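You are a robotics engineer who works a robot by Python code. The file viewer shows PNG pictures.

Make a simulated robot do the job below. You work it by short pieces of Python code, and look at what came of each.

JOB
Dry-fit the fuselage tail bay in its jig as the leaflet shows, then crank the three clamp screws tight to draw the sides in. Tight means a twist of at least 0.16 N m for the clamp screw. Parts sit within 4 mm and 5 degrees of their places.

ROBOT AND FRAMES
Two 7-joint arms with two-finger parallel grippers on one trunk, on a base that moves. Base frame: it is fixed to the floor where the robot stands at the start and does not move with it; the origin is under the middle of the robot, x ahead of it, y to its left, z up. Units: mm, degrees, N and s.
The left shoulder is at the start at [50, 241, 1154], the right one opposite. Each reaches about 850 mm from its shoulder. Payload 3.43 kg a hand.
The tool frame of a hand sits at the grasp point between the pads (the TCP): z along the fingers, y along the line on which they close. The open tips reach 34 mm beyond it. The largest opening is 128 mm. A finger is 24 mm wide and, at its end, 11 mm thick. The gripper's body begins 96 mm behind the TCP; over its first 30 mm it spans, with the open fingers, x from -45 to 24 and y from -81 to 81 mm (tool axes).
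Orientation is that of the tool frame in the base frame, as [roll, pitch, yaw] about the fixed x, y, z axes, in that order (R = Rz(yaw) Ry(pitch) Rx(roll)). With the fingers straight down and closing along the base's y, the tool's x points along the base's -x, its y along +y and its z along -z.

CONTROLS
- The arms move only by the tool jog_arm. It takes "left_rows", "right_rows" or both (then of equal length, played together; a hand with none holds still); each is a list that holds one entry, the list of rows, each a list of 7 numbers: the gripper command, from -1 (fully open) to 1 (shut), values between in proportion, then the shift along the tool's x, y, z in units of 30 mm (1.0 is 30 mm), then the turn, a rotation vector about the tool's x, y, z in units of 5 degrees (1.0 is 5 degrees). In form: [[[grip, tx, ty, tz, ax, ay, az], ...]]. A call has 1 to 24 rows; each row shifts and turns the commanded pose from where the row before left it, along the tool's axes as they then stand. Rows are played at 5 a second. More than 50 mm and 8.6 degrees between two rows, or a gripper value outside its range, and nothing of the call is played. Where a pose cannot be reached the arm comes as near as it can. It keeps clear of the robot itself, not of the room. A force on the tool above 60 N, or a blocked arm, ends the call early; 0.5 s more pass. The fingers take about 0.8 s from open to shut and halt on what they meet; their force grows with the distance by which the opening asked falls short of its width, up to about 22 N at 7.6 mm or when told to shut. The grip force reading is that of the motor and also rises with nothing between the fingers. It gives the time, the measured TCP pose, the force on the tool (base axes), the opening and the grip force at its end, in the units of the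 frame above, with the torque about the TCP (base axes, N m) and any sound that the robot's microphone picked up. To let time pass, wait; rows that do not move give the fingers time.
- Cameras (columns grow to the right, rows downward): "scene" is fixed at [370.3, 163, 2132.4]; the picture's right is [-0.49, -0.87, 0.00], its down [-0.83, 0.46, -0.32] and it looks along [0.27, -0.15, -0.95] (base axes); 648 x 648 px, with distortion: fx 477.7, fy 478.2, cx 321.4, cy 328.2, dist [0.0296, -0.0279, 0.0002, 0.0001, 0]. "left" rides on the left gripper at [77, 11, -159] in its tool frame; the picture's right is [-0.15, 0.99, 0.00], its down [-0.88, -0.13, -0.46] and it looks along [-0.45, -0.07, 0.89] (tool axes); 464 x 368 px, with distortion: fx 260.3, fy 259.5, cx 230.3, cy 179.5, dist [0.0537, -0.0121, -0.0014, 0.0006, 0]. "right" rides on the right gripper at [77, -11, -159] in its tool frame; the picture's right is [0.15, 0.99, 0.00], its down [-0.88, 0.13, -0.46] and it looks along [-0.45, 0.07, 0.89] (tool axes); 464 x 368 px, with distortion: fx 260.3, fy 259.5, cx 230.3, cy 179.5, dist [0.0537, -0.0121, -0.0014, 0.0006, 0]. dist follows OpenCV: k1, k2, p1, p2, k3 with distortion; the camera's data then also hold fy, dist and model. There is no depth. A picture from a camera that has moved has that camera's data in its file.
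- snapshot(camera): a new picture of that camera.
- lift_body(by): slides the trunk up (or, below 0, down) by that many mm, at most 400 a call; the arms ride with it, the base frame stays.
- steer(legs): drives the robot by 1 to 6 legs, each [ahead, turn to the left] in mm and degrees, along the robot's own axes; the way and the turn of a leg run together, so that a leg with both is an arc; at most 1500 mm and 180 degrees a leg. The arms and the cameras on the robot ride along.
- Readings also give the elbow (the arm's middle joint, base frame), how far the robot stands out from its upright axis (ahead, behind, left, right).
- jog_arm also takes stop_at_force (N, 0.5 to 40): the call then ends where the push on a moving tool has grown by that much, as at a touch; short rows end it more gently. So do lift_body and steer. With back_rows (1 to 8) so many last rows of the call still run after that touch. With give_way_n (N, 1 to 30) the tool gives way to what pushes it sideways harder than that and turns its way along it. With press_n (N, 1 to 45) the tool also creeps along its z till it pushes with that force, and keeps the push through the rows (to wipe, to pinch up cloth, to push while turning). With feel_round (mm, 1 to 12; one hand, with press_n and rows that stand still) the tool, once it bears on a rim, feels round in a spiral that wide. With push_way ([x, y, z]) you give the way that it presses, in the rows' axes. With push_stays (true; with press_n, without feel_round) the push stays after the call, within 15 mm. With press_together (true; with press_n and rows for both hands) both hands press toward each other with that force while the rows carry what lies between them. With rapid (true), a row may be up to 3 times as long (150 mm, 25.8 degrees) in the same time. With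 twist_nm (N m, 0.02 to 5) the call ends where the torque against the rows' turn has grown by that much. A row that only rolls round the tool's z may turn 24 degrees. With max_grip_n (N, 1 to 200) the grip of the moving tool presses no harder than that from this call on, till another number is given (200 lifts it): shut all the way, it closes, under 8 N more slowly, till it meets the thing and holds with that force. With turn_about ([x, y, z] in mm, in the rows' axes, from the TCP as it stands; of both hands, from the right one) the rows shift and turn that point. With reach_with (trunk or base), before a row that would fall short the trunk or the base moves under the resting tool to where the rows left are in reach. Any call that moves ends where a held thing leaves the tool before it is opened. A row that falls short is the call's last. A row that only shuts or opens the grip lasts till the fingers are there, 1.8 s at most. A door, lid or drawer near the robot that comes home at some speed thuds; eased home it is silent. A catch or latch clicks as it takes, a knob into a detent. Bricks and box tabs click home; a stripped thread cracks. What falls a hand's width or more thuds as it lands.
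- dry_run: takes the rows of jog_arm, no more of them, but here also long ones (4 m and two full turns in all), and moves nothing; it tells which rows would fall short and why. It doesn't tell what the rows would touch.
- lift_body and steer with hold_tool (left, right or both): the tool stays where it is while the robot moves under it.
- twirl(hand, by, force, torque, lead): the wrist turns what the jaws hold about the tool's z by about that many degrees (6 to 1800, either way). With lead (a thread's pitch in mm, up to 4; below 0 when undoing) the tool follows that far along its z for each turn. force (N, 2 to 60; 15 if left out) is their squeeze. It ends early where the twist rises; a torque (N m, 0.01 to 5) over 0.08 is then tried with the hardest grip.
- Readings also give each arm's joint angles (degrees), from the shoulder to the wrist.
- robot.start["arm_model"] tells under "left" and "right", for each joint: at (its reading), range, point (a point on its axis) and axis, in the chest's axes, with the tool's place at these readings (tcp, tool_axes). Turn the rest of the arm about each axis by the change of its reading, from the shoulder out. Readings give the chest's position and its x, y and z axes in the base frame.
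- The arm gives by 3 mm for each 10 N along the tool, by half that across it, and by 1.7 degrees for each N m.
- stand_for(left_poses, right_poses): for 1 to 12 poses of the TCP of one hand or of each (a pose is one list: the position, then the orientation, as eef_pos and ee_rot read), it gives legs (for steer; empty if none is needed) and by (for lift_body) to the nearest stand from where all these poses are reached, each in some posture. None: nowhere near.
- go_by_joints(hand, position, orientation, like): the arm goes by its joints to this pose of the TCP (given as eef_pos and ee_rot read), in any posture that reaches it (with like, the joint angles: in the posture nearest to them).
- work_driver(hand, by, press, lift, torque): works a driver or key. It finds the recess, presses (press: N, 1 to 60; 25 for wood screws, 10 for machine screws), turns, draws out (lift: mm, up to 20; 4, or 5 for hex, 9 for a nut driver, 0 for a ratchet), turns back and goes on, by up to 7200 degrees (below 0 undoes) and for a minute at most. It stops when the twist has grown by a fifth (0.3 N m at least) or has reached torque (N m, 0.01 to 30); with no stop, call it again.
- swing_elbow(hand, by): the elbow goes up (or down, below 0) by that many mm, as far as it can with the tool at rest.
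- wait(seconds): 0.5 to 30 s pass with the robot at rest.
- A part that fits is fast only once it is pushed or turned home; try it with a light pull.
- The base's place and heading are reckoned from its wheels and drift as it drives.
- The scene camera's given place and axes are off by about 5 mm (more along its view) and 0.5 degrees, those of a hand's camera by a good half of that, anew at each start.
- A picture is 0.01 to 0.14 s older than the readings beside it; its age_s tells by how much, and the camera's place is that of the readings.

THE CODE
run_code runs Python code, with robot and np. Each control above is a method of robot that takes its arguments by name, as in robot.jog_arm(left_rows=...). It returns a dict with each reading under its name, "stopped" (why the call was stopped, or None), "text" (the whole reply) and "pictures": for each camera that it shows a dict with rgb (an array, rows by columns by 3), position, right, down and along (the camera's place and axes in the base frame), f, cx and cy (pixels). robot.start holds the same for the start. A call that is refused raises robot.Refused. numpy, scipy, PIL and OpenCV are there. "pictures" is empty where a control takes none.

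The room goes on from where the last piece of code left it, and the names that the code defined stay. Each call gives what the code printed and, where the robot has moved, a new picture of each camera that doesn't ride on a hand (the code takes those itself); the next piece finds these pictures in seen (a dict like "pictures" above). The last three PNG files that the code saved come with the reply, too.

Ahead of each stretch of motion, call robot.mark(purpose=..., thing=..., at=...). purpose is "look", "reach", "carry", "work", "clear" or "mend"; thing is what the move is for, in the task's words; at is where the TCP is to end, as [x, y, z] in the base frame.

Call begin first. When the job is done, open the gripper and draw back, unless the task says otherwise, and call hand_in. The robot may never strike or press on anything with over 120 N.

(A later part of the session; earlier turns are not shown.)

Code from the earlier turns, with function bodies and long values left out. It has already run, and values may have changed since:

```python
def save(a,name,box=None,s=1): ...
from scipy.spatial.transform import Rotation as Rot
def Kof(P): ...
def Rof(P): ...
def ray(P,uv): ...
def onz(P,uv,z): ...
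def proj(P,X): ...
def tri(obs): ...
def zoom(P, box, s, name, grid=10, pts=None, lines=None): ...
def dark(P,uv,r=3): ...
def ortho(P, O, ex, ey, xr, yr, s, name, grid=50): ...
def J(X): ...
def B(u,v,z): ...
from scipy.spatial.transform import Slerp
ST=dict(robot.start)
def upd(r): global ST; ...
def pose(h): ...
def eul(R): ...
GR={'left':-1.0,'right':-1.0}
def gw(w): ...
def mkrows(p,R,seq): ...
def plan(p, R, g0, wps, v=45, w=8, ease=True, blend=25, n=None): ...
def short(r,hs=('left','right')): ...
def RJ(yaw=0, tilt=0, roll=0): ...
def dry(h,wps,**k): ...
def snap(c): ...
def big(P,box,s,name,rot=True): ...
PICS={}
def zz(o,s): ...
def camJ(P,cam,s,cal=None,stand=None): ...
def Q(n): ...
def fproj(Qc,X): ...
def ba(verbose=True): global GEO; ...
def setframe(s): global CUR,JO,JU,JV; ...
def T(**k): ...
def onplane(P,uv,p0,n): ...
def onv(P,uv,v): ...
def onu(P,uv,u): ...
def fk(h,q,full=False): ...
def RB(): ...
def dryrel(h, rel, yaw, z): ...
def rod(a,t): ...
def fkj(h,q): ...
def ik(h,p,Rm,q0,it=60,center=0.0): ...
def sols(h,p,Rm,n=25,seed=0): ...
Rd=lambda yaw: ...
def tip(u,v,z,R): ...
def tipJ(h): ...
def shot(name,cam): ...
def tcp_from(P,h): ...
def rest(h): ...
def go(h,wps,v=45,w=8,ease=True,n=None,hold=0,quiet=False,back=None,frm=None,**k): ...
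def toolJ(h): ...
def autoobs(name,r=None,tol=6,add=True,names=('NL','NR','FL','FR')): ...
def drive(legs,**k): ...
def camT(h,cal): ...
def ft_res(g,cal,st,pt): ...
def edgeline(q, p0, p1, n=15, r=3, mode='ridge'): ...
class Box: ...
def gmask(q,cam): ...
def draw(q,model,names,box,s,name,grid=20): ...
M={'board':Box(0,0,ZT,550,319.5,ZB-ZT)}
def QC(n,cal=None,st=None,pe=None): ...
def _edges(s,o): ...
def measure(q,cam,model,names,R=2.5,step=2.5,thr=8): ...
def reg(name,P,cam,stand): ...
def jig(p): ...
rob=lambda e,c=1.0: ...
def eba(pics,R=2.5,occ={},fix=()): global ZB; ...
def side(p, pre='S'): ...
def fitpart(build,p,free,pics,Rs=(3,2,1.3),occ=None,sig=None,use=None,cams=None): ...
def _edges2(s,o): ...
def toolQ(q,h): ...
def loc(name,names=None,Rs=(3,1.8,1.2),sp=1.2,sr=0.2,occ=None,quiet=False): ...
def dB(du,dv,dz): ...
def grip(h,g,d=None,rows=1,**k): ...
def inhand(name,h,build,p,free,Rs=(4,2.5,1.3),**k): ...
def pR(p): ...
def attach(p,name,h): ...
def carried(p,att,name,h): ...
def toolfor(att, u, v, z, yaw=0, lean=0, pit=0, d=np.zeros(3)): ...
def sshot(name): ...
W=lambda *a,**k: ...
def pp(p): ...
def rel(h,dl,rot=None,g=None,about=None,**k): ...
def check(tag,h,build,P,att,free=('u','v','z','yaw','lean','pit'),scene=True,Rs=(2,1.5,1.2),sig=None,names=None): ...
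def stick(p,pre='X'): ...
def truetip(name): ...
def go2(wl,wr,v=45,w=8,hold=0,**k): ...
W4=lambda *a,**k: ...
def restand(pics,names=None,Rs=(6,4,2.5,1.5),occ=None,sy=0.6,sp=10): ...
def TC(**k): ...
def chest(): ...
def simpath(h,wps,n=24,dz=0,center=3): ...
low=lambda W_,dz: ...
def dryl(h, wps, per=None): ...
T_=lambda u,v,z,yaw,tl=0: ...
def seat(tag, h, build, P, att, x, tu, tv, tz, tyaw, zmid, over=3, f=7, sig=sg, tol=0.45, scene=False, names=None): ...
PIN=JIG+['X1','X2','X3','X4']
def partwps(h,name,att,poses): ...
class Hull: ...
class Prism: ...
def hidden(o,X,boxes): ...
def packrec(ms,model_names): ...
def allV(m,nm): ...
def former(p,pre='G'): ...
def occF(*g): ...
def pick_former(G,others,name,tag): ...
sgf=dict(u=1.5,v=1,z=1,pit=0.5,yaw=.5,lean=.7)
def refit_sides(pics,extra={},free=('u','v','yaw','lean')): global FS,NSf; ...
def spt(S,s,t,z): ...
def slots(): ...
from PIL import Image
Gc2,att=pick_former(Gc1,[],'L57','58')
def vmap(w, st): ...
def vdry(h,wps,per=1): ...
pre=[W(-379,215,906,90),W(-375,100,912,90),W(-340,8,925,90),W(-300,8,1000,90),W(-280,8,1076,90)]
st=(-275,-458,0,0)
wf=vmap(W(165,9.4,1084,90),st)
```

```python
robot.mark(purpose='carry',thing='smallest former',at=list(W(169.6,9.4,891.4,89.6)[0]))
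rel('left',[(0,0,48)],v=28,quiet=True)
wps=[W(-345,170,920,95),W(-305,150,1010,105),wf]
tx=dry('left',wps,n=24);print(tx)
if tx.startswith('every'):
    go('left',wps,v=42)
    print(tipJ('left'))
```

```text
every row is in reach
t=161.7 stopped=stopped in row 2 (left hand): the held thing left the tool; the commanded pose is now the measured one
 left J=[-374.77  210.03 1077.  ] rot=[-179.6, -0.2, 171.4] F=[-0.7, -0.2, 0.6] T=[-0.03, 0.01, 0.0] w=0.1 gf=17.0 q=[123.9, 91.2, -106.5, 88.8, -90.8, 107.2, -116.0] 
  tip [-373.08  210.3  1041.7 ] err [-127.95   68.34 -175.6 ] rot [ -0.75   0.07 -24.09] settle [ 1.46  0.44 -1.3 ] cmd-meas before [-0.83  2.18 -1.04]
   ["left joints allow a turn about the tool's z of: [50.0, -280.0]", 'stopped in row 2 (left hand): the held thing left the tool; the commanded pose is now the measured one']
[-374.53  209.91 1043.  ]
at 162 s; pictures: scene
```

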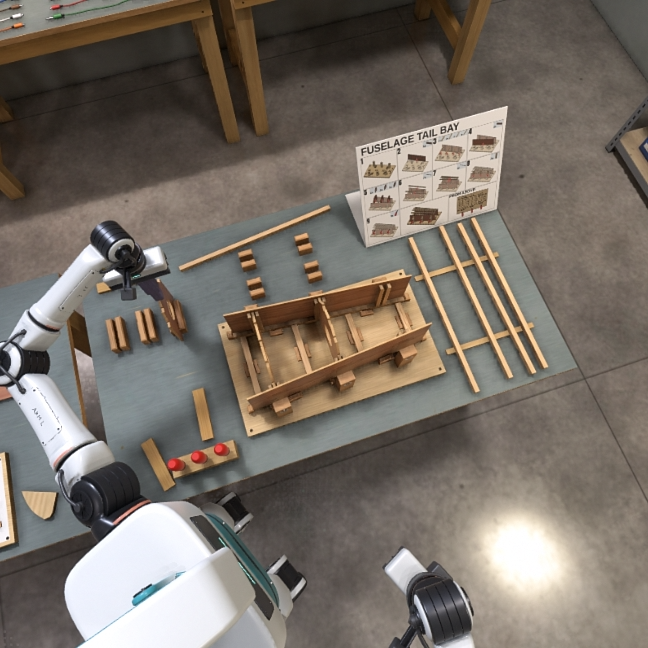

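```python
shot('L59','left');autoobs('L59');loc('L59',names=PIN);sshot('S59')
Gc3=fitpart(former,Gc2,['u','v','yaw','lean','z','pit'],['L59','S59'],occ=occF(),Rs=(4,2.5,1.3))
draw(QC('L59'),{**occF(),**former(Gc3)},['G','Gb'],(0,0,464,368),2.5,'a.png')
zoom(QC('S59'),(90,240,230,380),7,'b.png')
print(GR, ST['left_gripper opening'] if 'left_gripper opening' in ST else [k for k in ST])
```

```text
L59 [('FL', 0.92, array([2.93, 0.49]))]
L59 n 127 med 0.34 true tip [-374.91  209.83 1041.58] true-reckoned [-1.84 -0.48 -0.11] rot [ 0.04  0.23 -0.07]
{'L59': (74, 0.19), 'S59': (36, 0.29)}
u=-379.68(0.25) v=217.54(2.03) yaw=90.30(0.29) lean=-0.66(0.13) z=856.00(2.94) pit=0.53(0.84)
{'left': 1.0, 'right': 0.59375} ['stopped', 'text', 't', 'left_eef_pos', 'left_ee_rot', 'left_wrist_force', 'left_ft_torque', 'left_width', 'left_grip_force', 'left_joint angles', 'left_elbow', 'right_eef_pos', 'right_ee_rot', 'right_wrist_force', 'right_ft_torque', 'right_width', 'right_grip_force', 'right_joint angles', 'right_elbow', 'trunk travel left (down, up)', 'robot x, y, heading', 'stands out', 'chest position', 'chest axes', 'pictures', 'arm_model', "right joints allow a turn about the tool's z of", 'stopped in row 7 (right hand)', "left joints allow a turn about the tool's z of", 'left_mean force', 'right_mean force', 'stopped in row 8 (left hand)', 'stopped in row 6 (left hand)', 'stopped in row 3 (left hand)', 'stopped in row 6 (right hand)', 'stopped in row 4 (right hand)', 'stopped in row 5 (left hand)', 'stopped in row 4 (left hand)', 'stopped in row 23 (left hand)', 'stopped in row 2 (left hand)']
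at 162 s; pictures: a.png, b.png
```

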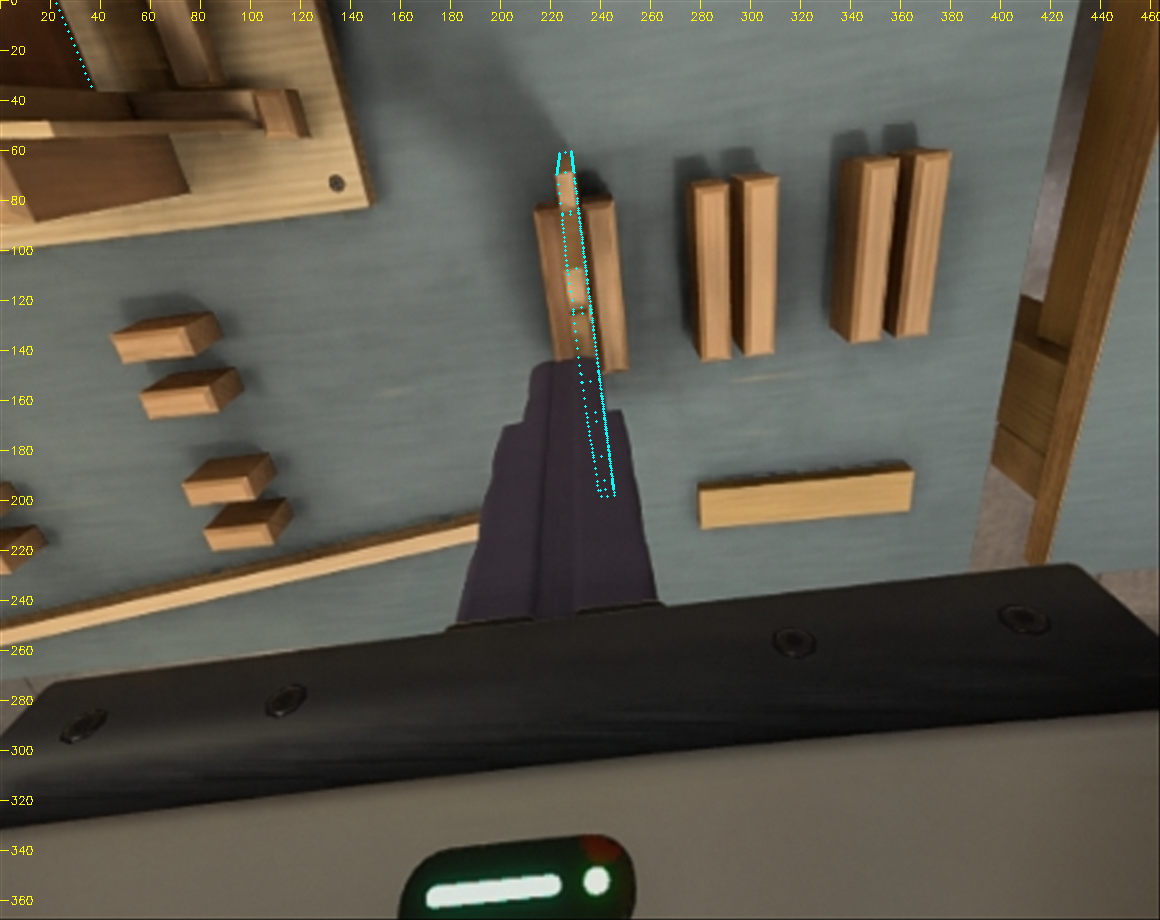

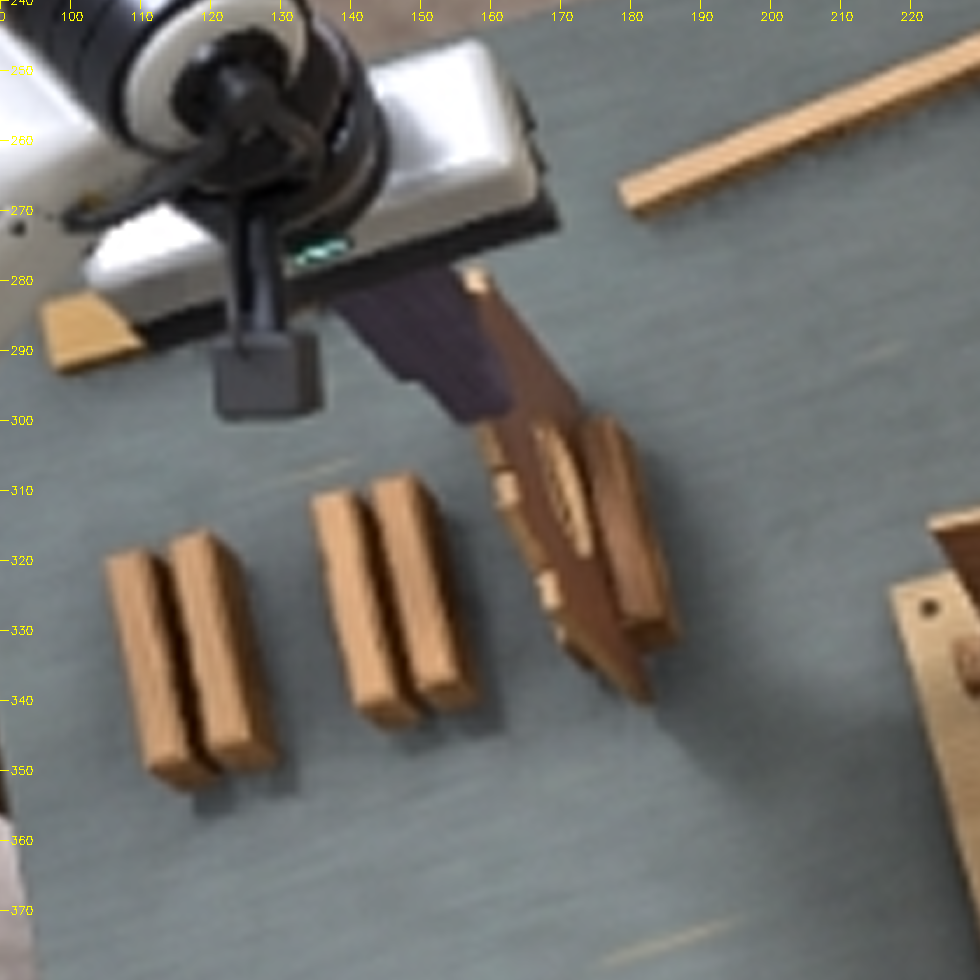

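```python
robot.mark(purpose='mend',thing='smallest former',at=list(B(-381,215,1014)))
Gc3=fitpart(former,{**Gc3,'z':858.2,'pit':0,'v':215.3},['u','v','yaw','lean'],['L59','S59'],occ=occF(),Rs=(2.5,1.3),sig=dict(v=1.5))
top=np.array([Gc3['u'],Gc3['v'],Gc3['z']])+pR(Gc3)@[0,0,135]
e=np.array([top[0],top[1],982])-truetip('L59');print(top,e)
p,R=rest('left')
go('left',[(p+dB(e[0],e[1],0),RJ(0),gw(28))],n=2,ease=False,hold=1)
shot('L60','left');autoobs('L60');loc('L60',names=PIN)
Gc4=fitpart(former,Gc3,['u','v','yaw','lean','z'],['L60'],occ=occF(),Rs=(2.5,1.3))
draw(QC('L60'),{**occF(),**former(Gc4)},['G','Gb'],(140,30,320,240),5,'a.png')
```

```text
{'L59': (72, 0.19), 'S59': (34, 0.41)}
u=-379.73(0.25) v=216.76(0.50) yaw=90.38(0.30) lean=-0.68(0.12)
[-381.34  216.75  993.19] [ -6.43   6.92 -59.58]
t=162.6 stopped=None
 left J=[-381.5   215.57 1077.1 ] rot=[179.9, 0.1, 170.1] F=[0.1, 0.8, 0.1] T=[0.0, 0.01, -0.04] w=27.9 gf=0.1 q=[123.8, 91.6, -106.0, 87.7, -91.8, 107.8, -118.9] 
  tip [-382.59  214.55 1041.94] err [-2.77 -2.82  0.24] rot [ 0.13  0.01 -0.29] settle [-1.01 -1.01 -1.16] cmd-meas before [0. 0. 0.]
   ["left joints allow a turn about the tool's z of: [50.0, -290.0]"]
L60 [('FL', 0.91, array([-0.09, -1.44]))]
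L60 n 139 med 0.20 true tip [-382.41  215.49 1041.92] true-reckoned [ 0.18  0.93 -0.01] rot [ 0.15 -0.01  0.02]
{'L60': (125, 0.22)}
u=-378.73(0.29) v=218.24(0.56) yaw=89.56(0.19) lean=-0.41(0.12) z=855.73(1.93)
at 163 s; pictures: scene, a.png
```

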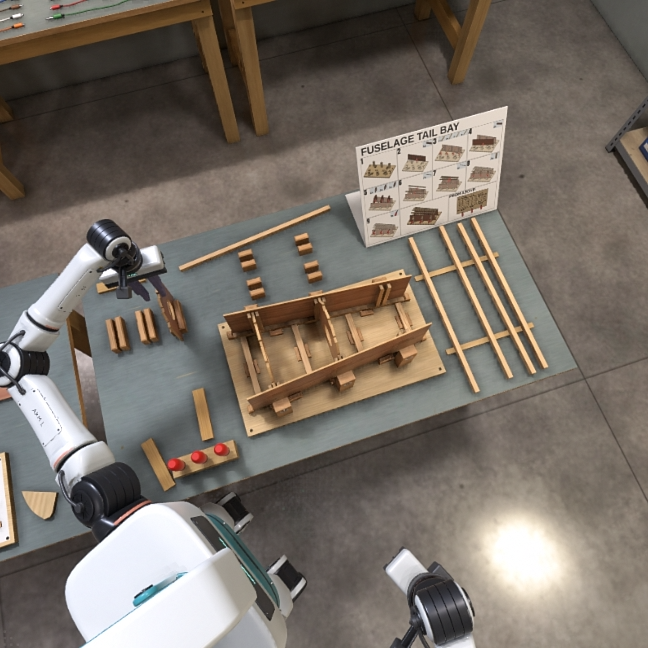

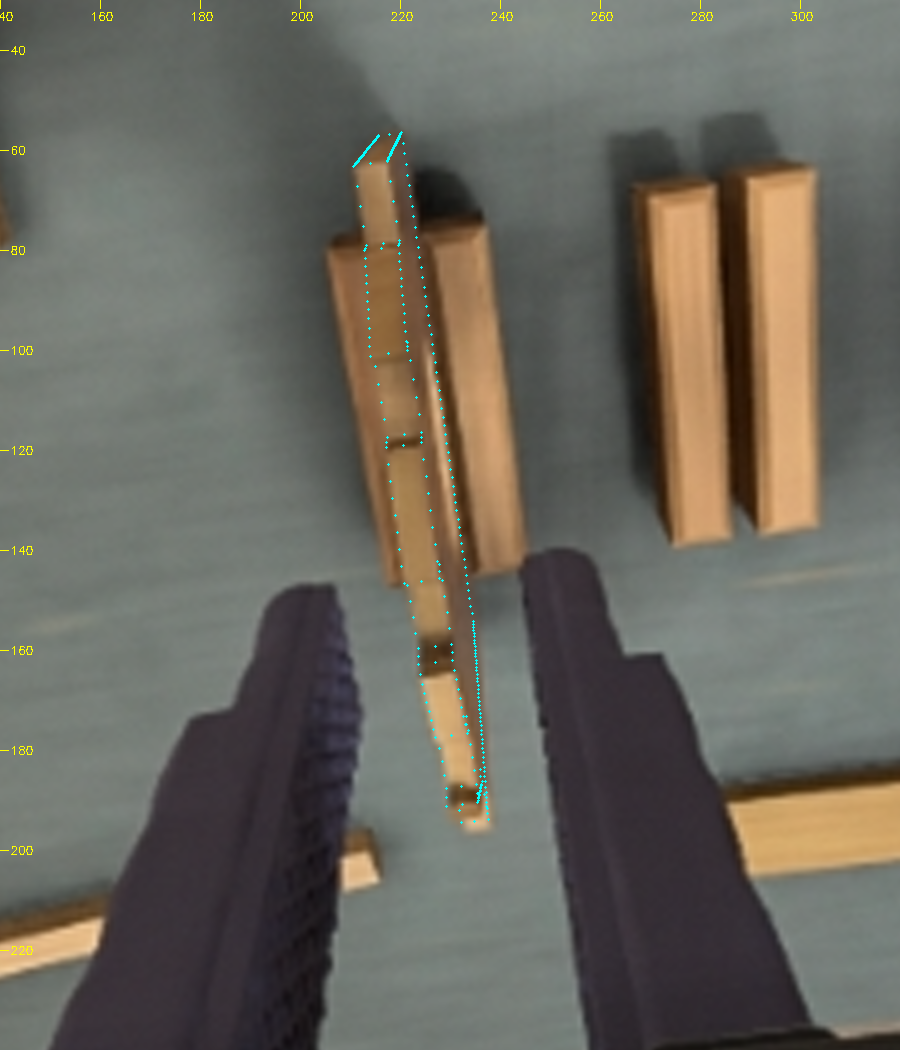

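```python
Gc4['z']=858.2
top=np.array([Gc4['u'],Gc4['v'],Gc4['z']])+pR(Gc4)@[0,0,135]
e=np.array([top[0],top[1]-0.5,982])-truetip('L60');print(e)
rel('left',[(e[0],e[1],e[2]*.4),e],g=gw(22),v=16,quiet=True)
grip('left',1.0)
shot('L61','left');autoobs('L61');loc('L61',names=PIN)
Gc5=fitpart(former,Gc4,['u','v','yaw','lean','z'],['L61'],occ=occF(),Rs=(4,2.5,1.3),sig=dict(lean=.7,yaw=.5,z=.7,v=1.5))
att=attach(Gc5,'L61','left');print(att)
robot.mark(purpose='carry',thing='smallest former',at=list(W(169.6,9.4,891.4,89.6)[0]))
r=rel('left',[(0,0,48)],v=5,ease=False,stop_at_force=8)
g62,d=check('62','left',former,Gc5,att,sig=dict(u=2,v=3,z=3,pit=2,yaw=1,lean=1),names=PIN,Rs=(3,2,1.2))
```

```text
[  2.71   2.26 -59.92]
t=164.7 stopped=None
 left J=[-378.87  219.17 1016.8 ] rot=[179.6, 0.1, 170.0] F=[0.0, 0.3, 0.3] T=[0.1, 0.01, 0.04] w=5.8 gf=22.3 q=[117.0, 93.0, -109.8, 88.8, -91.8, 97.3, -119.0] tip [-379.11  219.23  982.8 ]
L61 [('FL', 0.9, array([ 1.27, -0.38]))]
L61 n 108 med 0.32 true tip [-379.01  219.49  981.69] true-reckoned [-0.7   0.41 -0.19] rot [ 0.09  0.09 -0.12]
{'L61': (99, 0.18)}
u=-378.43(0.24) v=218.44(0.27) yaw=89.35(0.22) lean=-0.01(0.11) z=858.08(0.65)
(array([  1.27,  -1.36, 157.6 ]), array([[-1.  , -0.  , -0.  ],
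       [-0.  ,  1.  ,  0.01],
       [ 0.  ,  0.01, -1.  ]]))
t=167.1 stopped=None
 left J=[-377.61  217.15 1065.7 ] rot=[179.8, 0.1, 170.2] F=[-0.2, 0.0, -0.8] T=[-0.01, 0.03, 0.0] w=5.8 gf=22.1 q=[119.4, 91.4, -104.1, 87.6, -91.6, 105.3, -118.9] 
  tip [-378.32  217.08 1031.16] err [-0.09 -1.97  1.28] rot [-0.12  0.05  0.05] settle [-0.63 -0.06 -0.54] cmd-meas before [-1.65 -2.24  0.14]
   ["left joints allow a turn about the tool's z of: [50.0, -290.0]"]
L62 n 122 med 0.17 true tip [-378.19  217.15 1031.08] true-reckoned [ 0.13  0.07 -0.08] rot [ 0.05  0.01 -0.01]
carried u=-377.13 v=215.96 z=907.48 yaw=89.51 lean=-0.23 pit=0.07
{'L62': (106, 0.17), 'S62': (49, 0.14)}
u=-378.09(0.25) v=216.23(0.93) z=907.11(1.36) yaw=89.73(0.22) lean=0.09(0.10) pit=-0.01(0.42)
at 167 s; pictures: scene
```

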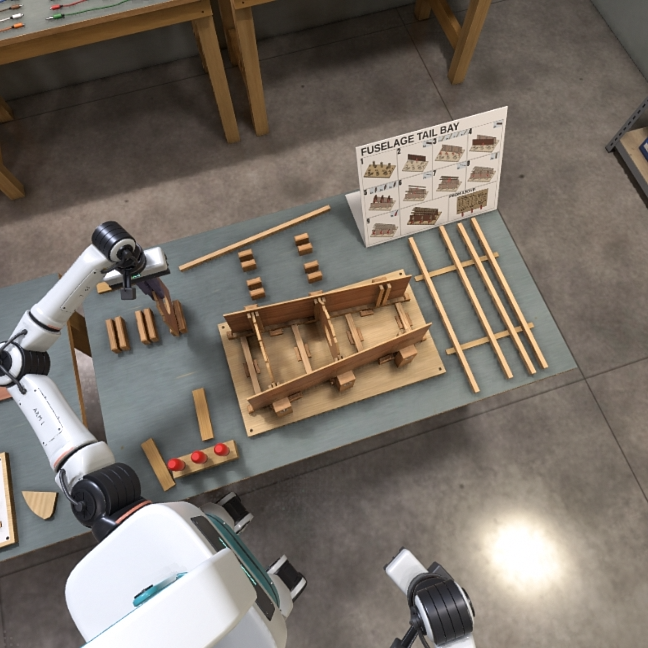

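```python
att=attach(g62,'L62','left');d=np.zeros(3)
wf=vmap(W(165,9.4,1084,90),(-275,-458,0,0))
wps=[W(-345,170,920,95),W(-305,150,1010,105),wf]
tx=dry('left',wps,n=24);print(tx)
if tx.startswith('every'):
    r=go('left',wps,v=38)
    print(tipJ('left'))
```

```text
every row is in reach
t=169.1 stopped=None
 left J=[-245.26  139.52 1240.1 ] rot=[179.9, 0.4, -164.6] F=[0.6, -1.1, -0.6] T=[-0.02, -0.01, 0.0] w=5.8 gf=21.8 q=[136.8, 60.2, -111.2, 72.8, -74.7, 115.8, -77.9] 
  tip [-245.59  139.86 1205.89] err [-0.55 -1.59 -2.09] rot [ 0.12 -0.4   0.26] settle [-0.19  0.11 -0.21] cmd-meas before [ 0.09  1.97 -1.28]
   ["left joints allow a turn about the tool's z of: [90.0, -250.0]"]
[-245.41  139.71 1206.1 ]
at 169 s; pictures: scene
```

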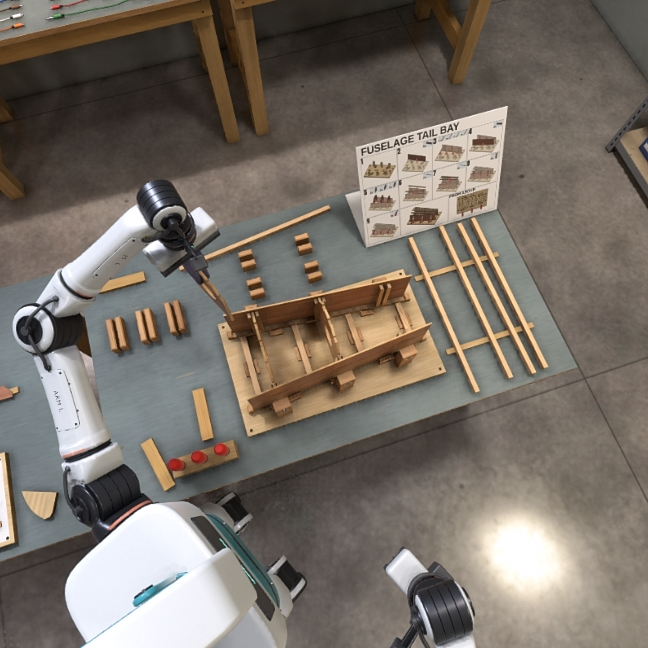

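```python
r=drive([[0,-18],[173,-6.8]])
print(r['stopped'])
shot('L63','left');sshot('S63')
autoobs('L63',tol=20)
draw(QC('L63'),M,list(M),(0,0,464,368),2.5,'a.png')
```

```text
t=172.1 stopped=None
 left J=[ 164.36   11.34 1241.  ] rot=[-179.8, 0.4, 170.7] F=[-0.3, 0.3, -0.3] T=[-0.03, -0.01, 0.01] w=5.8 gf=22.2 q=[136.8, 60.4, -111.1, 72.8, -74.8, 115.7, -78.1]
 right J=[  79.18 -688.18 1183.3 ] rot=[179.9, 0.1, 80.8] F=[0.3, 0.6, -0.6] T=[0.01, 0.01, 0.02] w=26.2 gf=0.0 q=[122.9, 54.8, -89.7, 115.6, -60.4, 105.6, -115.3]
base [-271.8 -460.3   -0. ] [271.9, 309.5, 1223.9]
None
L63 [('FR', 0.93, array([-6.53,  2.83]))]
at 172 s; pictures: scene, a.png
```

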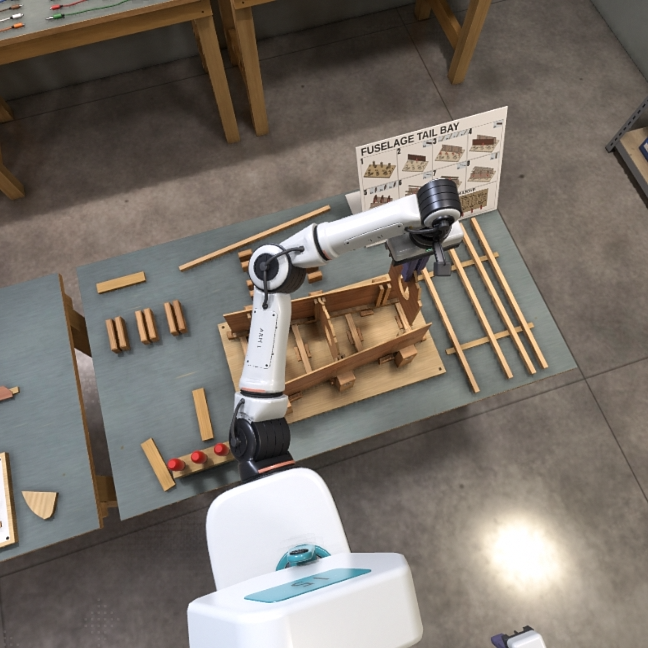

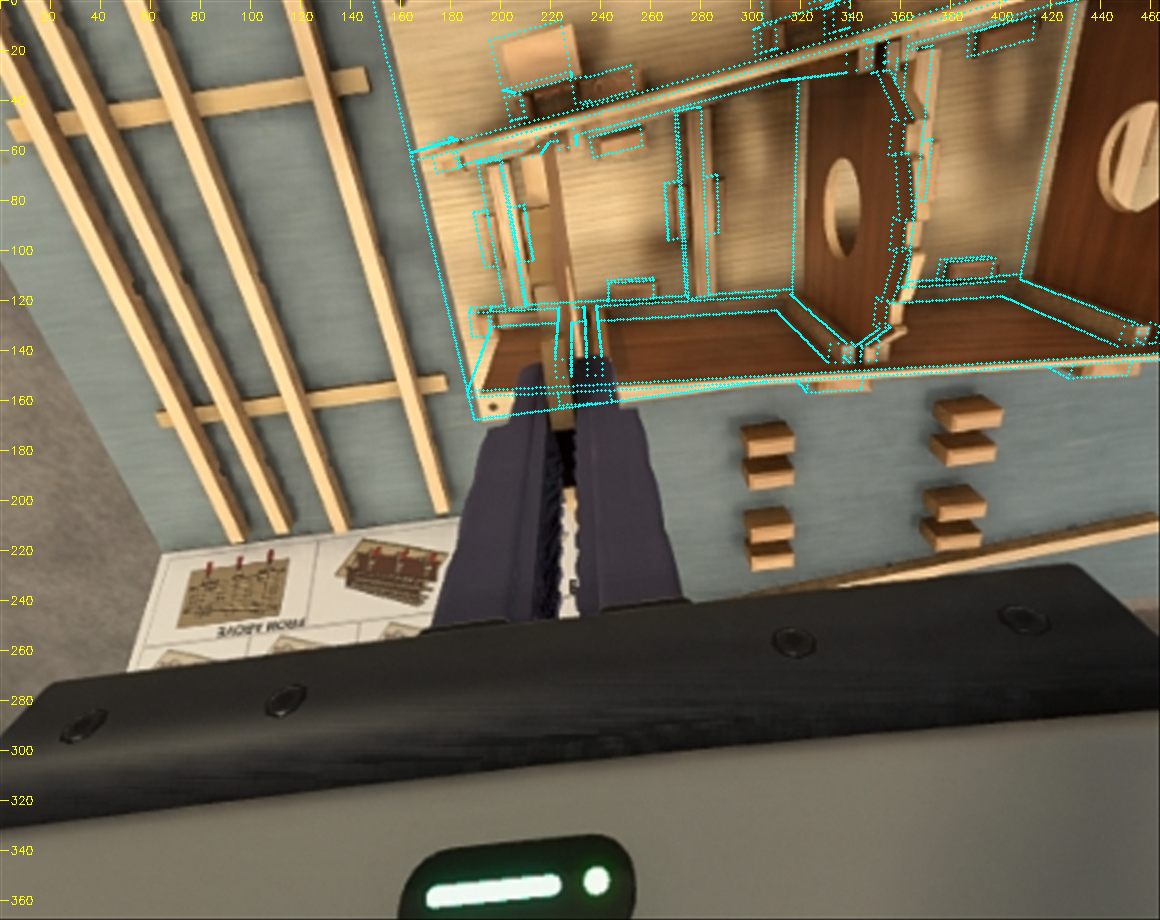

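```python
restand(['L63','S63'])
autoobs('L63');autoobs('S63')
restand(['L63','S63'],Rs=(2.5,1.5,1.2))
g63,d=check('63b','left',former,g62,att,sig=sgf,names=PIN)
draw(QC('L63b'),{**M,**former(g63)},list(M)+['G'],(0,0,464,368),2.5,'a.png')
```

```text
restand [ 4.27 -0.95 -0.21] base [-267.5 -461.2   -0.2]
L63 [('FR', 0.93, array([ 0.01, -0.09]))]
S63 [('NR', 0.9, array([-0.1 ,  0.08])), ('FL', 0.92, array([0.1, 0.1]))]
restand [-0.01  0.06 -0.  ] base [-267.5 -461.2   -0.2]
L63b n 485 med 0.23 true tip [ 171.13    8.36 1206.32] true-reckoned [ 0.12 -0.06  0.34] rot [0.01 0.   0.01]
carried u=171.99 v=8.07 z=1082.35 yaw=90.13 lean=-0.26 pit=-0.31
{'L63b': (97, 0.15), 'S63b': (50, 0.16)}
u=172.08(0.24) v=8.20(0.52) z=1081.90(0.83) yaw=90.02(0.21) lean=-0.36(0.08) pit=-0.47(0.24)
at 172 s; pictures: a.png
```

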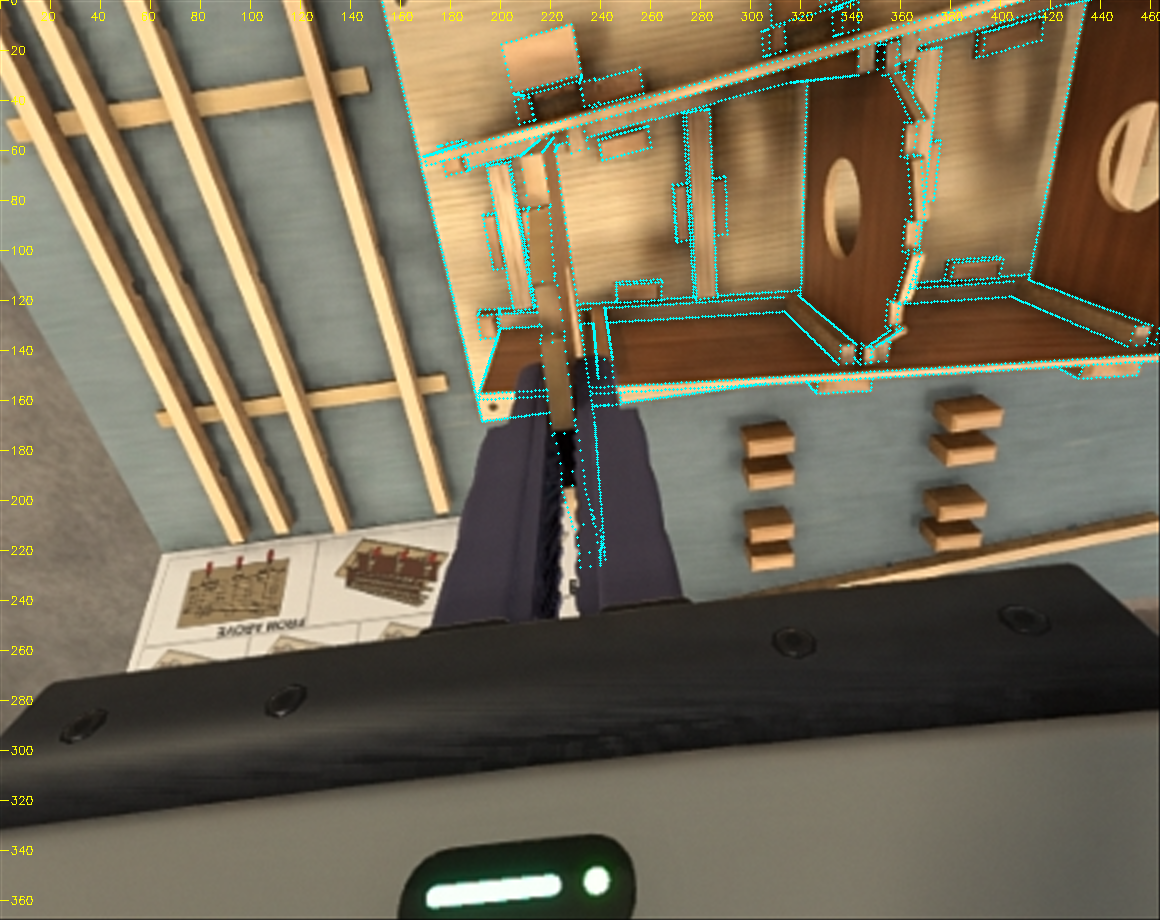

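```python
att=attach(g63,'L63b','left')
robot.mark(purpose='carry',thing='smallest former',at=list(W(169.6,9.4,891.4,89.6)[0]))
wps=partwps('left','L63b',att,[(169.6,9.4,1055,89.6),(169.6,9.4,1031,89.6)])
go('left',wps,v=14)
g64,d=check('64','left',former,g63,att,sig=sgf,names=PIN)
```

```text
t=173.5 stopped=None
 left J=[ 168.57   11.23 1189.5 ] rot=[180.0, -0.1, 170.2] F=[0.0, -0.7, -1.5] T=[0.0, 0.0, -0.02] w=5.8 gf=22.0 q=[136.8, 65.3, -116.8, 80.4, -74.3, 109.3, -76.9] 
  tip [ 168.54    9.76 1155.37] err [-0.86 -0.87  0.29] rot [-0.15  0.04 -0.15] settle [-0.03 -1.37 -0.13] cmd-meas before None
   ["left joints allow a turn about the tool's z of: [90.0, -250.0]"]
L64 n 477 med 0.26 true tip [ 168.46    9.99 1155.34] true-reckoned [-0.09  0.22 -0.04] rot [0.02 0.   0.03]
carried u=168.95 v=8.78 z=1030.91 yaw=89.47 lean=-0.15 pit=0.01
{'L64': (99, 0.15), 'S64': (47, 0.17)}
u=168.86(0.23) v=8.95(0.54) z=1030.60(0.86) yaw=89.55(0.21) lean=-0.13(0.08) pit=-0.05(0.24)
at 173 s; pictures: scene
```

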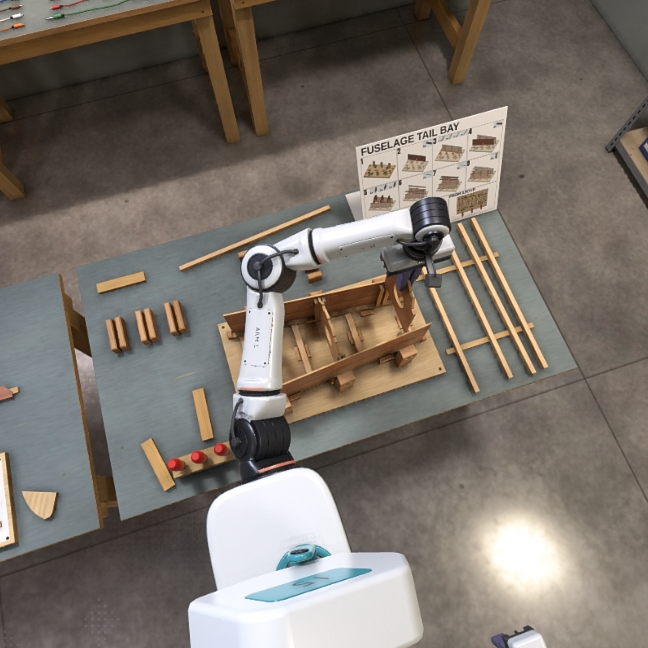

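```python
wps=partwps('left','L64',att,[(169.6,9.5,1028,89.6),(169.6,9.5,1000,89.6)])
r=go('left',wps,v=3.5,ease=False,stop_at_force=5)
g65,d=check('65','left',former,g64,att,sig=sgf,names=PIN)
if not r['stopped']:
    wps=partwps('left','L65',att,[(169.6,9.5,887,89.6)])
    go('left',wps,v=5,ease=False,stop_at_force=8)
    g66,d=check('66','left',former,g65,att,sig=sgf,names=PIN)
    draw(QC('L66'),{**M,**former(g66)},['G','Ng00','Ng01','Fg20','Fg21','Np','Fp','Ga'],(0,0,464,368),2.5,'a.png')
```

```text
t=175.8 stopped=None
 left J=[ 170.34    9.7  1158.5 ] rot=[179.4, -0.2, 170.2] F=[-0.4, 0.4, -0.5] T=[0.07, -0.01, 0.05] w=5.8 gf=21.9 q=[133.9, 67.1, -117.2, 82.7, -75.5, 106.1, -76.4] 
  tip [ 171.2    10.66 1124.91] err [1.84 0.15 0.45] rot [ 0.25 -0.12 -0.07] settle [1.09 1.   0.41] cmd-meas before [ 0.86  0.87 -0.29]
   ["left joints allow a turn about the tool's z of: [90.0, -250.0]"]
L65 n 486 med 0.31 true tip [ 170.78   11.05 1124.99] true-reckoned [-0.41  0.4   0.08] rot [0.03 0.04 0.07]
carried u=170.29 v=10.06 z=1000.56 yaw=89.57 lean=0.30 pit=-0.08
{'L65': (100, 0.17), 'S65': (46, 0.18)}
u=170.06(0.22) v=10.16(0.59) z=1000.01(0.85) yaw=89.64(0.20) lean=0.39(0.08) pit=-0.11(0.26)
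t=181.1 stopped=stopped in row 23 (left hand): the force on the tool changed by as much as was asked; the commanded pose now lies on the row's line, as far along as the tool got
 left J=[ 170.05    9.65 1054.7 ] rot=[-179.8, 0.1, 170.3] F=[1.5, 0.0, 0.5] T=[0.02, 0.04, 0.01] w=5.8 gf=22.3 q=[124.4, 73.3, -120.6, 91.8, -80.7, 92.3, -73.9] 
  tip [ 168.5    10.47 1018.79] err [-1.45  0.05  7.44] rot [-0.22 -0.19  0.12] settle [-1.59  0.78 -1.91] cmd-meas before [-1.84 -0.15 -0.45]
   ["left joints allow a turn about the tool's z of: [90.0, -240.0]", "stopped in row 23 (left hand): the force on the tool changed by as much as was asked; the commanded pose now lies on the row's line, as far along as the tool got"]
L66 n 509 med 0.27 true tip [ 169.92   10.29 1018.98] true-reckoned [ 1.42 -0.18  0.19] rot [ 0.07 -0.14  0.05]
carried u=170.88 v=9.68 z=894.55 yaw=89.71 lean=-0.36 pit=-0.27
{'L66': (89, 0.2), 'S66': (28, 0.57)}
u=171.66(0.31) v=9.81(0.65) z=894.28(0.93) yaw=89.53(0.21) lean=-0.59(0.12) pit=-0.31(0.28)
at 181 s; pictures: scene, a.png
```

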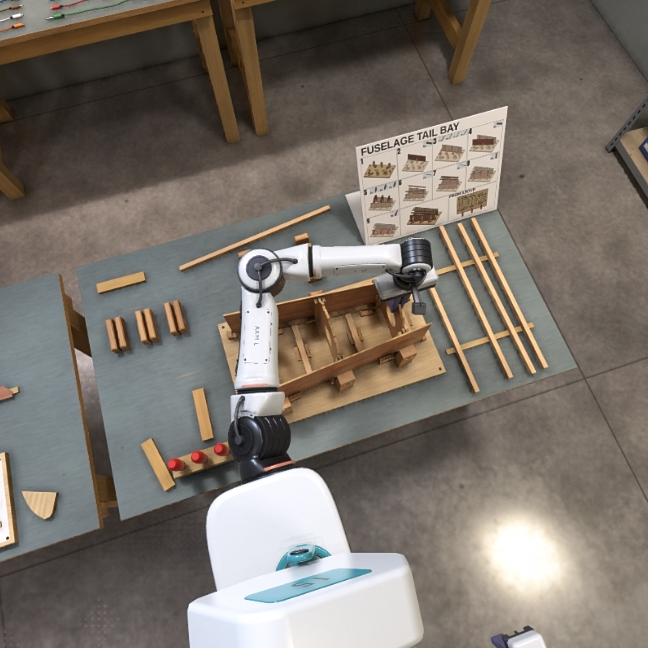

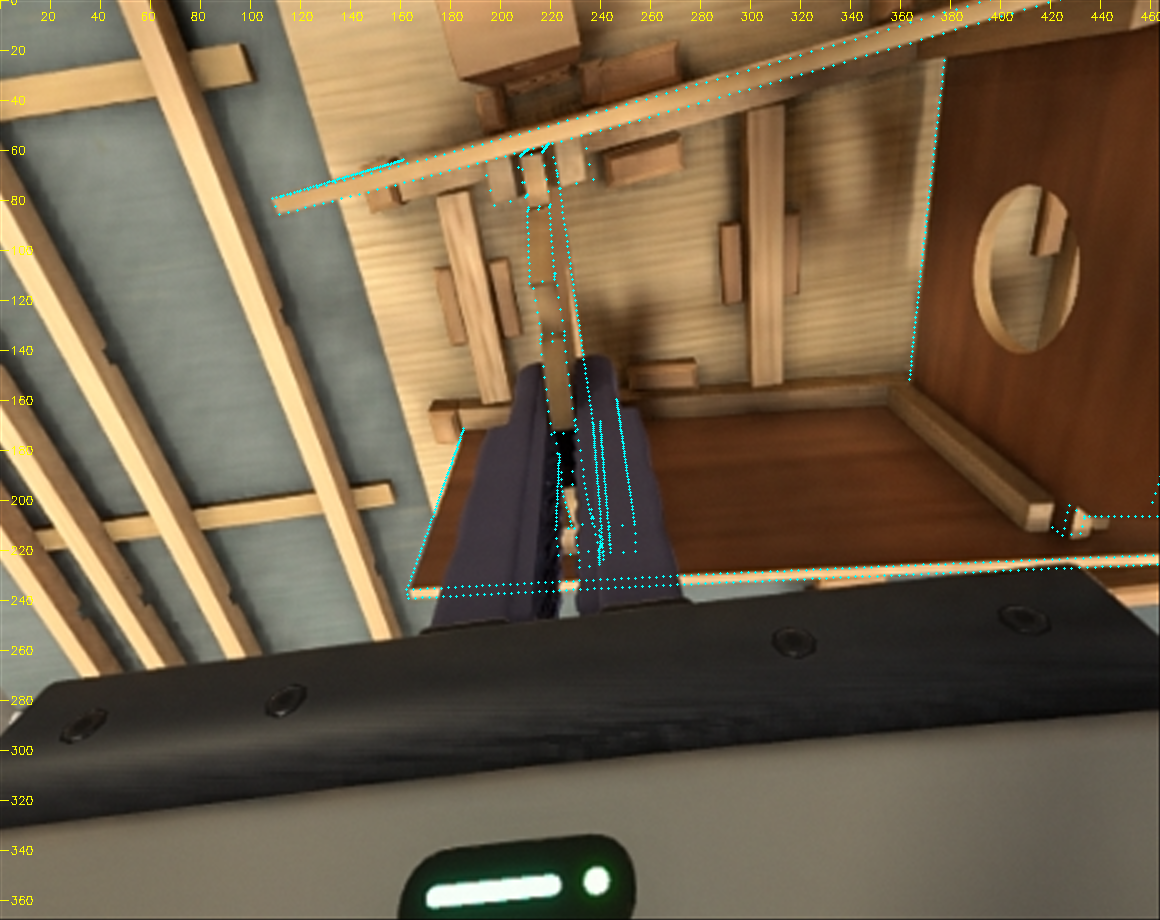

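```python
def strg(p,pre='T'):
    L,h,nw,nd,sp=[p[k] for k in('L','h','nw','nd','sp')];s0=p.get('s0',0)
    poly=[(L/2,0),(L/2,h),(-L/2,h),(-L/2,0)];xs=[-L/2]
    for i in(-1,0,1):
        s=s0+i*sp;poly+=[(s-nw/2,0),(s-nw/2,nd),(s+nw/2,nd),(s+nw/2,0)];xs+=[s-nw/2,s+nw/2]
    xs.append(L/2)
    pc=[[(L/2,nd),(L/2,h),(-L/2,h),(-L/2,nd)]]+[[(xs[k+1],0),(xs[k+1],h),(xs[k],h),(xs[k],0)] for k in range(0,8,2)]
    return {pre:Prism(poly,p['w'],[p['u'],p['v'],p['z']],pR(p),pc)}
ims=[]
for n in ['S28','L63b','L66']:
    ims.append(ortho(QC(n),[0,0,890],[1,0,0],[0,1,0],(290,580),(-260,280),1.6,None,grid=50))
Image.fromarray(np.hstack(ims)).save('a.png')
zoom(QC('L66'),(20,100,140,170),10,'b.png')
print([n for n in PICS if n[0]=='R'],[np.round(QC(n)['position']) for n in PICS if n[0]=='R'])
```

```text
['R0', 'R1', 'RA', 'R2', 'R3', 'R4', 'R5', 'R17', 'R18', 'R19', 'R20'] [array([ 177., -378., 1425.]), array([ 211., -163., 1425.]), array([ 404.,   72., 1141.]), array([ 579.,   46., 1105.]), array([ 578.,   61., 1032.]), array([ 396., -186., 1199.]), array([ 471., -420., 1198.]), array([ 231.,  -86., 1066.]), array([ 229.,  -79., 1055.]), array([ 230.,  -79., 1054.]), array([ 229.,  -81., 1054.])]
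at 181 s; pictures: a.png, b.png
```

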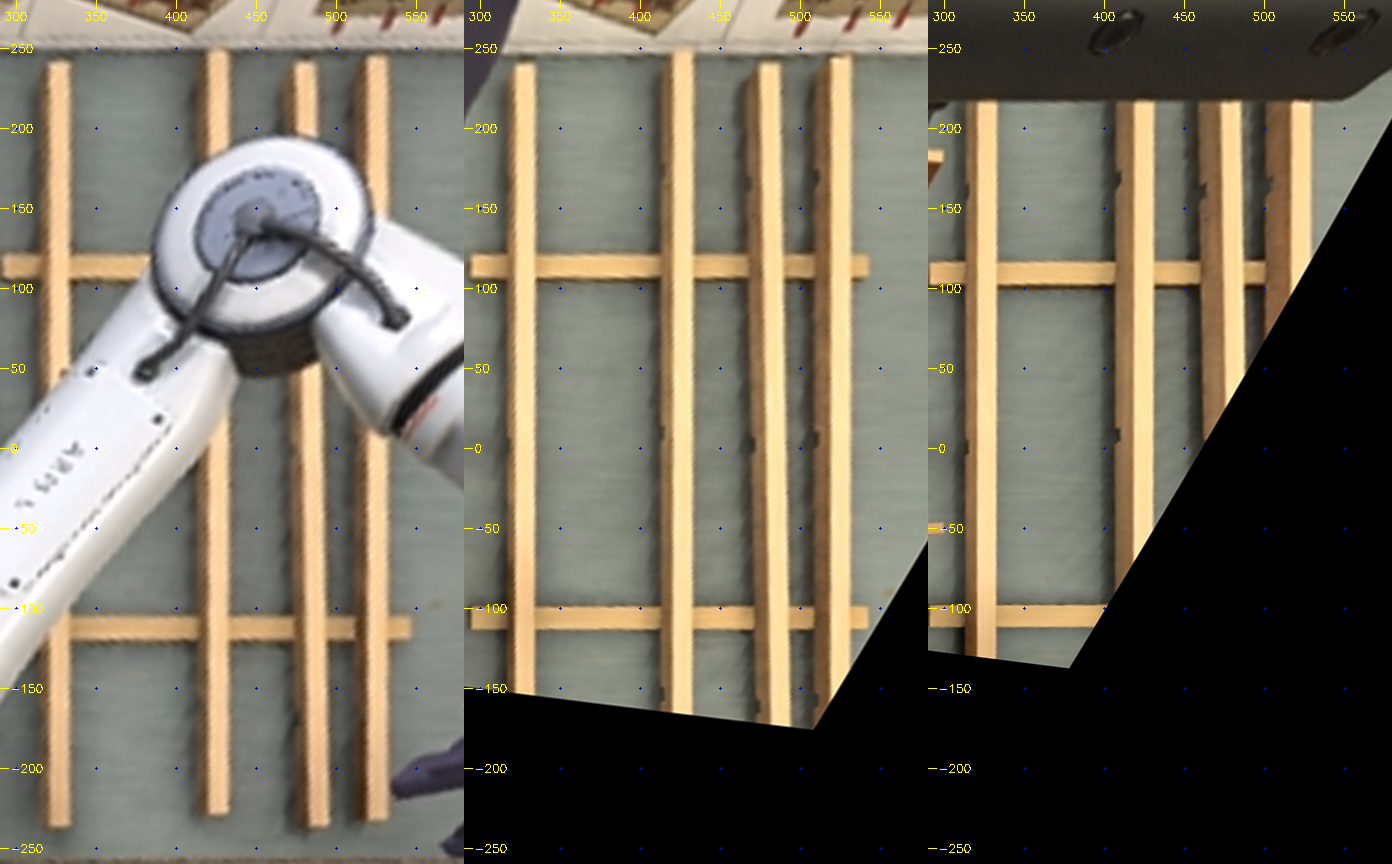

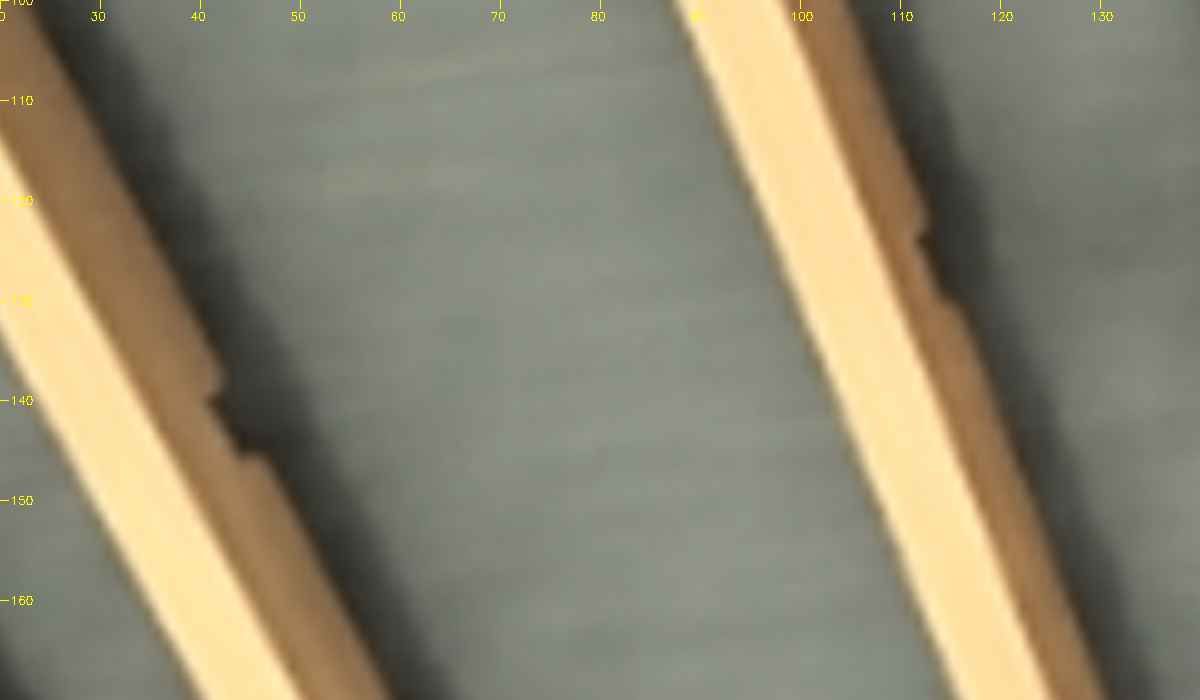

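```python
shot('L66b','left');loc('L66b',names=PIN,occ={**M,**former(g66)})
RK=[]
pics=['S0','S56','S59','L63b','L64','L66','L53']
for u0,v0,yw in [(330,3,90),(430,10,90),(486,3,91),(529,7,90)]:
    p=dict(u=u0,v=v0,z=866,L=482,w=12,h=14,yaw=yw,nw=9,nd=3,sp=170.3,s0=0)
    p=fitpart(strg,p,['u','v','z','w','h','yaw'],pics,occ={**M,**former(g66)},Rs=(4,3,2,1.3))
    p=fitpart(strg,p,['u','v','z','w','h','yaw','L','nw','nd','sp','s0'],pics,occ={**M,**former(g66)},Rs=(2,1.3,1.0))
    RK.append(p)
m={}
for i,p in enumerate(RK): m.update(strg(p,'T%d'%i))
draw(QC('L63b'),m,list(m),(0,0,200,230),5,'a.png')
draw(QC('L66'),m,list(m),(0,80,170,280),5,'b.png')
```

```text
L66b n 502 med 0.27 true tip [ 169.92   10.29 1018.98] true-reckoned [ 1.42 -0.18  0.19] rot [ 0.07 -0.14  0.05]
{'S0': (159, 0.17), 'S56': (162, 0.17), 'S59': (161, 0.17), 'L63b': (174, 0.1), 'L64': (183, 0.1), 'L66': (184, 0.14), 'L53': (165, 0.09)}
u=330.39(0.21) v=4.96(0.88) z=867.06(0.47) w=12.31(0.14) h=15.05(0.28) yaw=89.94(0.03)
{'S0': (155, 0.12), 'S56': (161, 0.13), 'S59': (161, 0.13), 'L63b': (173, 0.12), 'L64': (182, 0.12), 'L66': (182, 0.13), 'L53': (165, 0.12)}
u=330.36(0.21) v=5.32(0.80) z=867.17(0.47) w=12.32(0.14) h=15.01(0.28) yaw=89.94(0.03) L=480.41(1.54) nw=9.00(5.00) nd=4.36(1.36) sp=170.30(5.00) s0=0.00(5.00)
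{'S0': (172, 0.08), 'S56': (176, 0.15), 'S59': (177, 0.15), 'L63b': (183, 0.18), 'L64': (192, 0.11), 'L66': (148, 0.09), 'L53': (96, 0.22)}
u=429.58(0.26) v=13.12(1.09) z=868.59(0.41) w=12.41(0.15) h=15.06(0.22) yaw=89.96(0.03)
{'S0': (171, 0.13), 'S56': (177, 0.13), 'S59': (176, 0.13), 'L63b': (181, 0.12), 'L64': (189, 0.12), 'L66': (148, 0.12), 'L53': (96, 0.24)}
u=429.61(0.26) v=12.07(0.96) z=868.53(0.41) w=12.42(0.15) h=15.08(0.22) yaw=89.96(0.03) L=478.94(1.81) nw=9.00(5.00) nd=4.57(0.90) sp=170.30(5.00) s0=-0.01(5.00)
{'S0': (173, 0.08), 'S56': (178, 0.08), 'S59': (178, 0.08), 'L63b': (185, 0.17), 'L64': (181, 0.07), 'L66': (93, 0.06), 'L53': (52, 0.33)}
u=488.19(0.29) v=3.86(1.02) z=869.17(0.42) w=12.52(0.16) h=15.11(0.22) yaw=90.99(0.04)
{'S0': (171, 0.12), 'S56': (178, 0.12), 'S59': (178, 0.12), 'L63b': (184, 0.13), 'L64': (181, 0.13), 'L66': (93, 0.12), 'L53': (52, 0.35)}
u=488.10(0.29) v=4.58(0.78) z=869.25(0.42) w=12.53(0.16) h=15.14(0.22) yaw=90.99(0.04) L=479.55(1.51) nw=9.00(5.00) nd=4.58(1.01) sp=170.30(5.00) s0=-0.00(5.00)
{'S0': (176, 0.07), 'S56': (177, 0.08), 'S59': (177, 0.08), 'L63b': (177, 0.17), 'L64': (150, 0.05), 'L66': (55, 0.08), 'L53': (19, 0.42)}
u=528.58(0.33) v=7.77(1.35) z=869.76(0.47) w=12.45(0.17) h=15.14(0.25) yaw=89.98(0.04)
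{'S0': (174, 0.01), 'S56': (175, 0.01), 'S59': (174, 0.01), 'L63b': (176, 0.13), 'L64': (149, 0.01), 'L66': (57, 0.12), 'L53': (18, 0.38)}
u=528.52(0.33) v=7.82(0.80) z=869.82(0.46) w=12.44(0.17) h=15.16(0.25) yaw=89.97(0.04) L=478.90(1.53) nw=9.00(5.00) nd=4.49(1.22) sp=170.30(5.00) s0=0.00(5.00)
at 181 s; pictures: a.png, b.png
```

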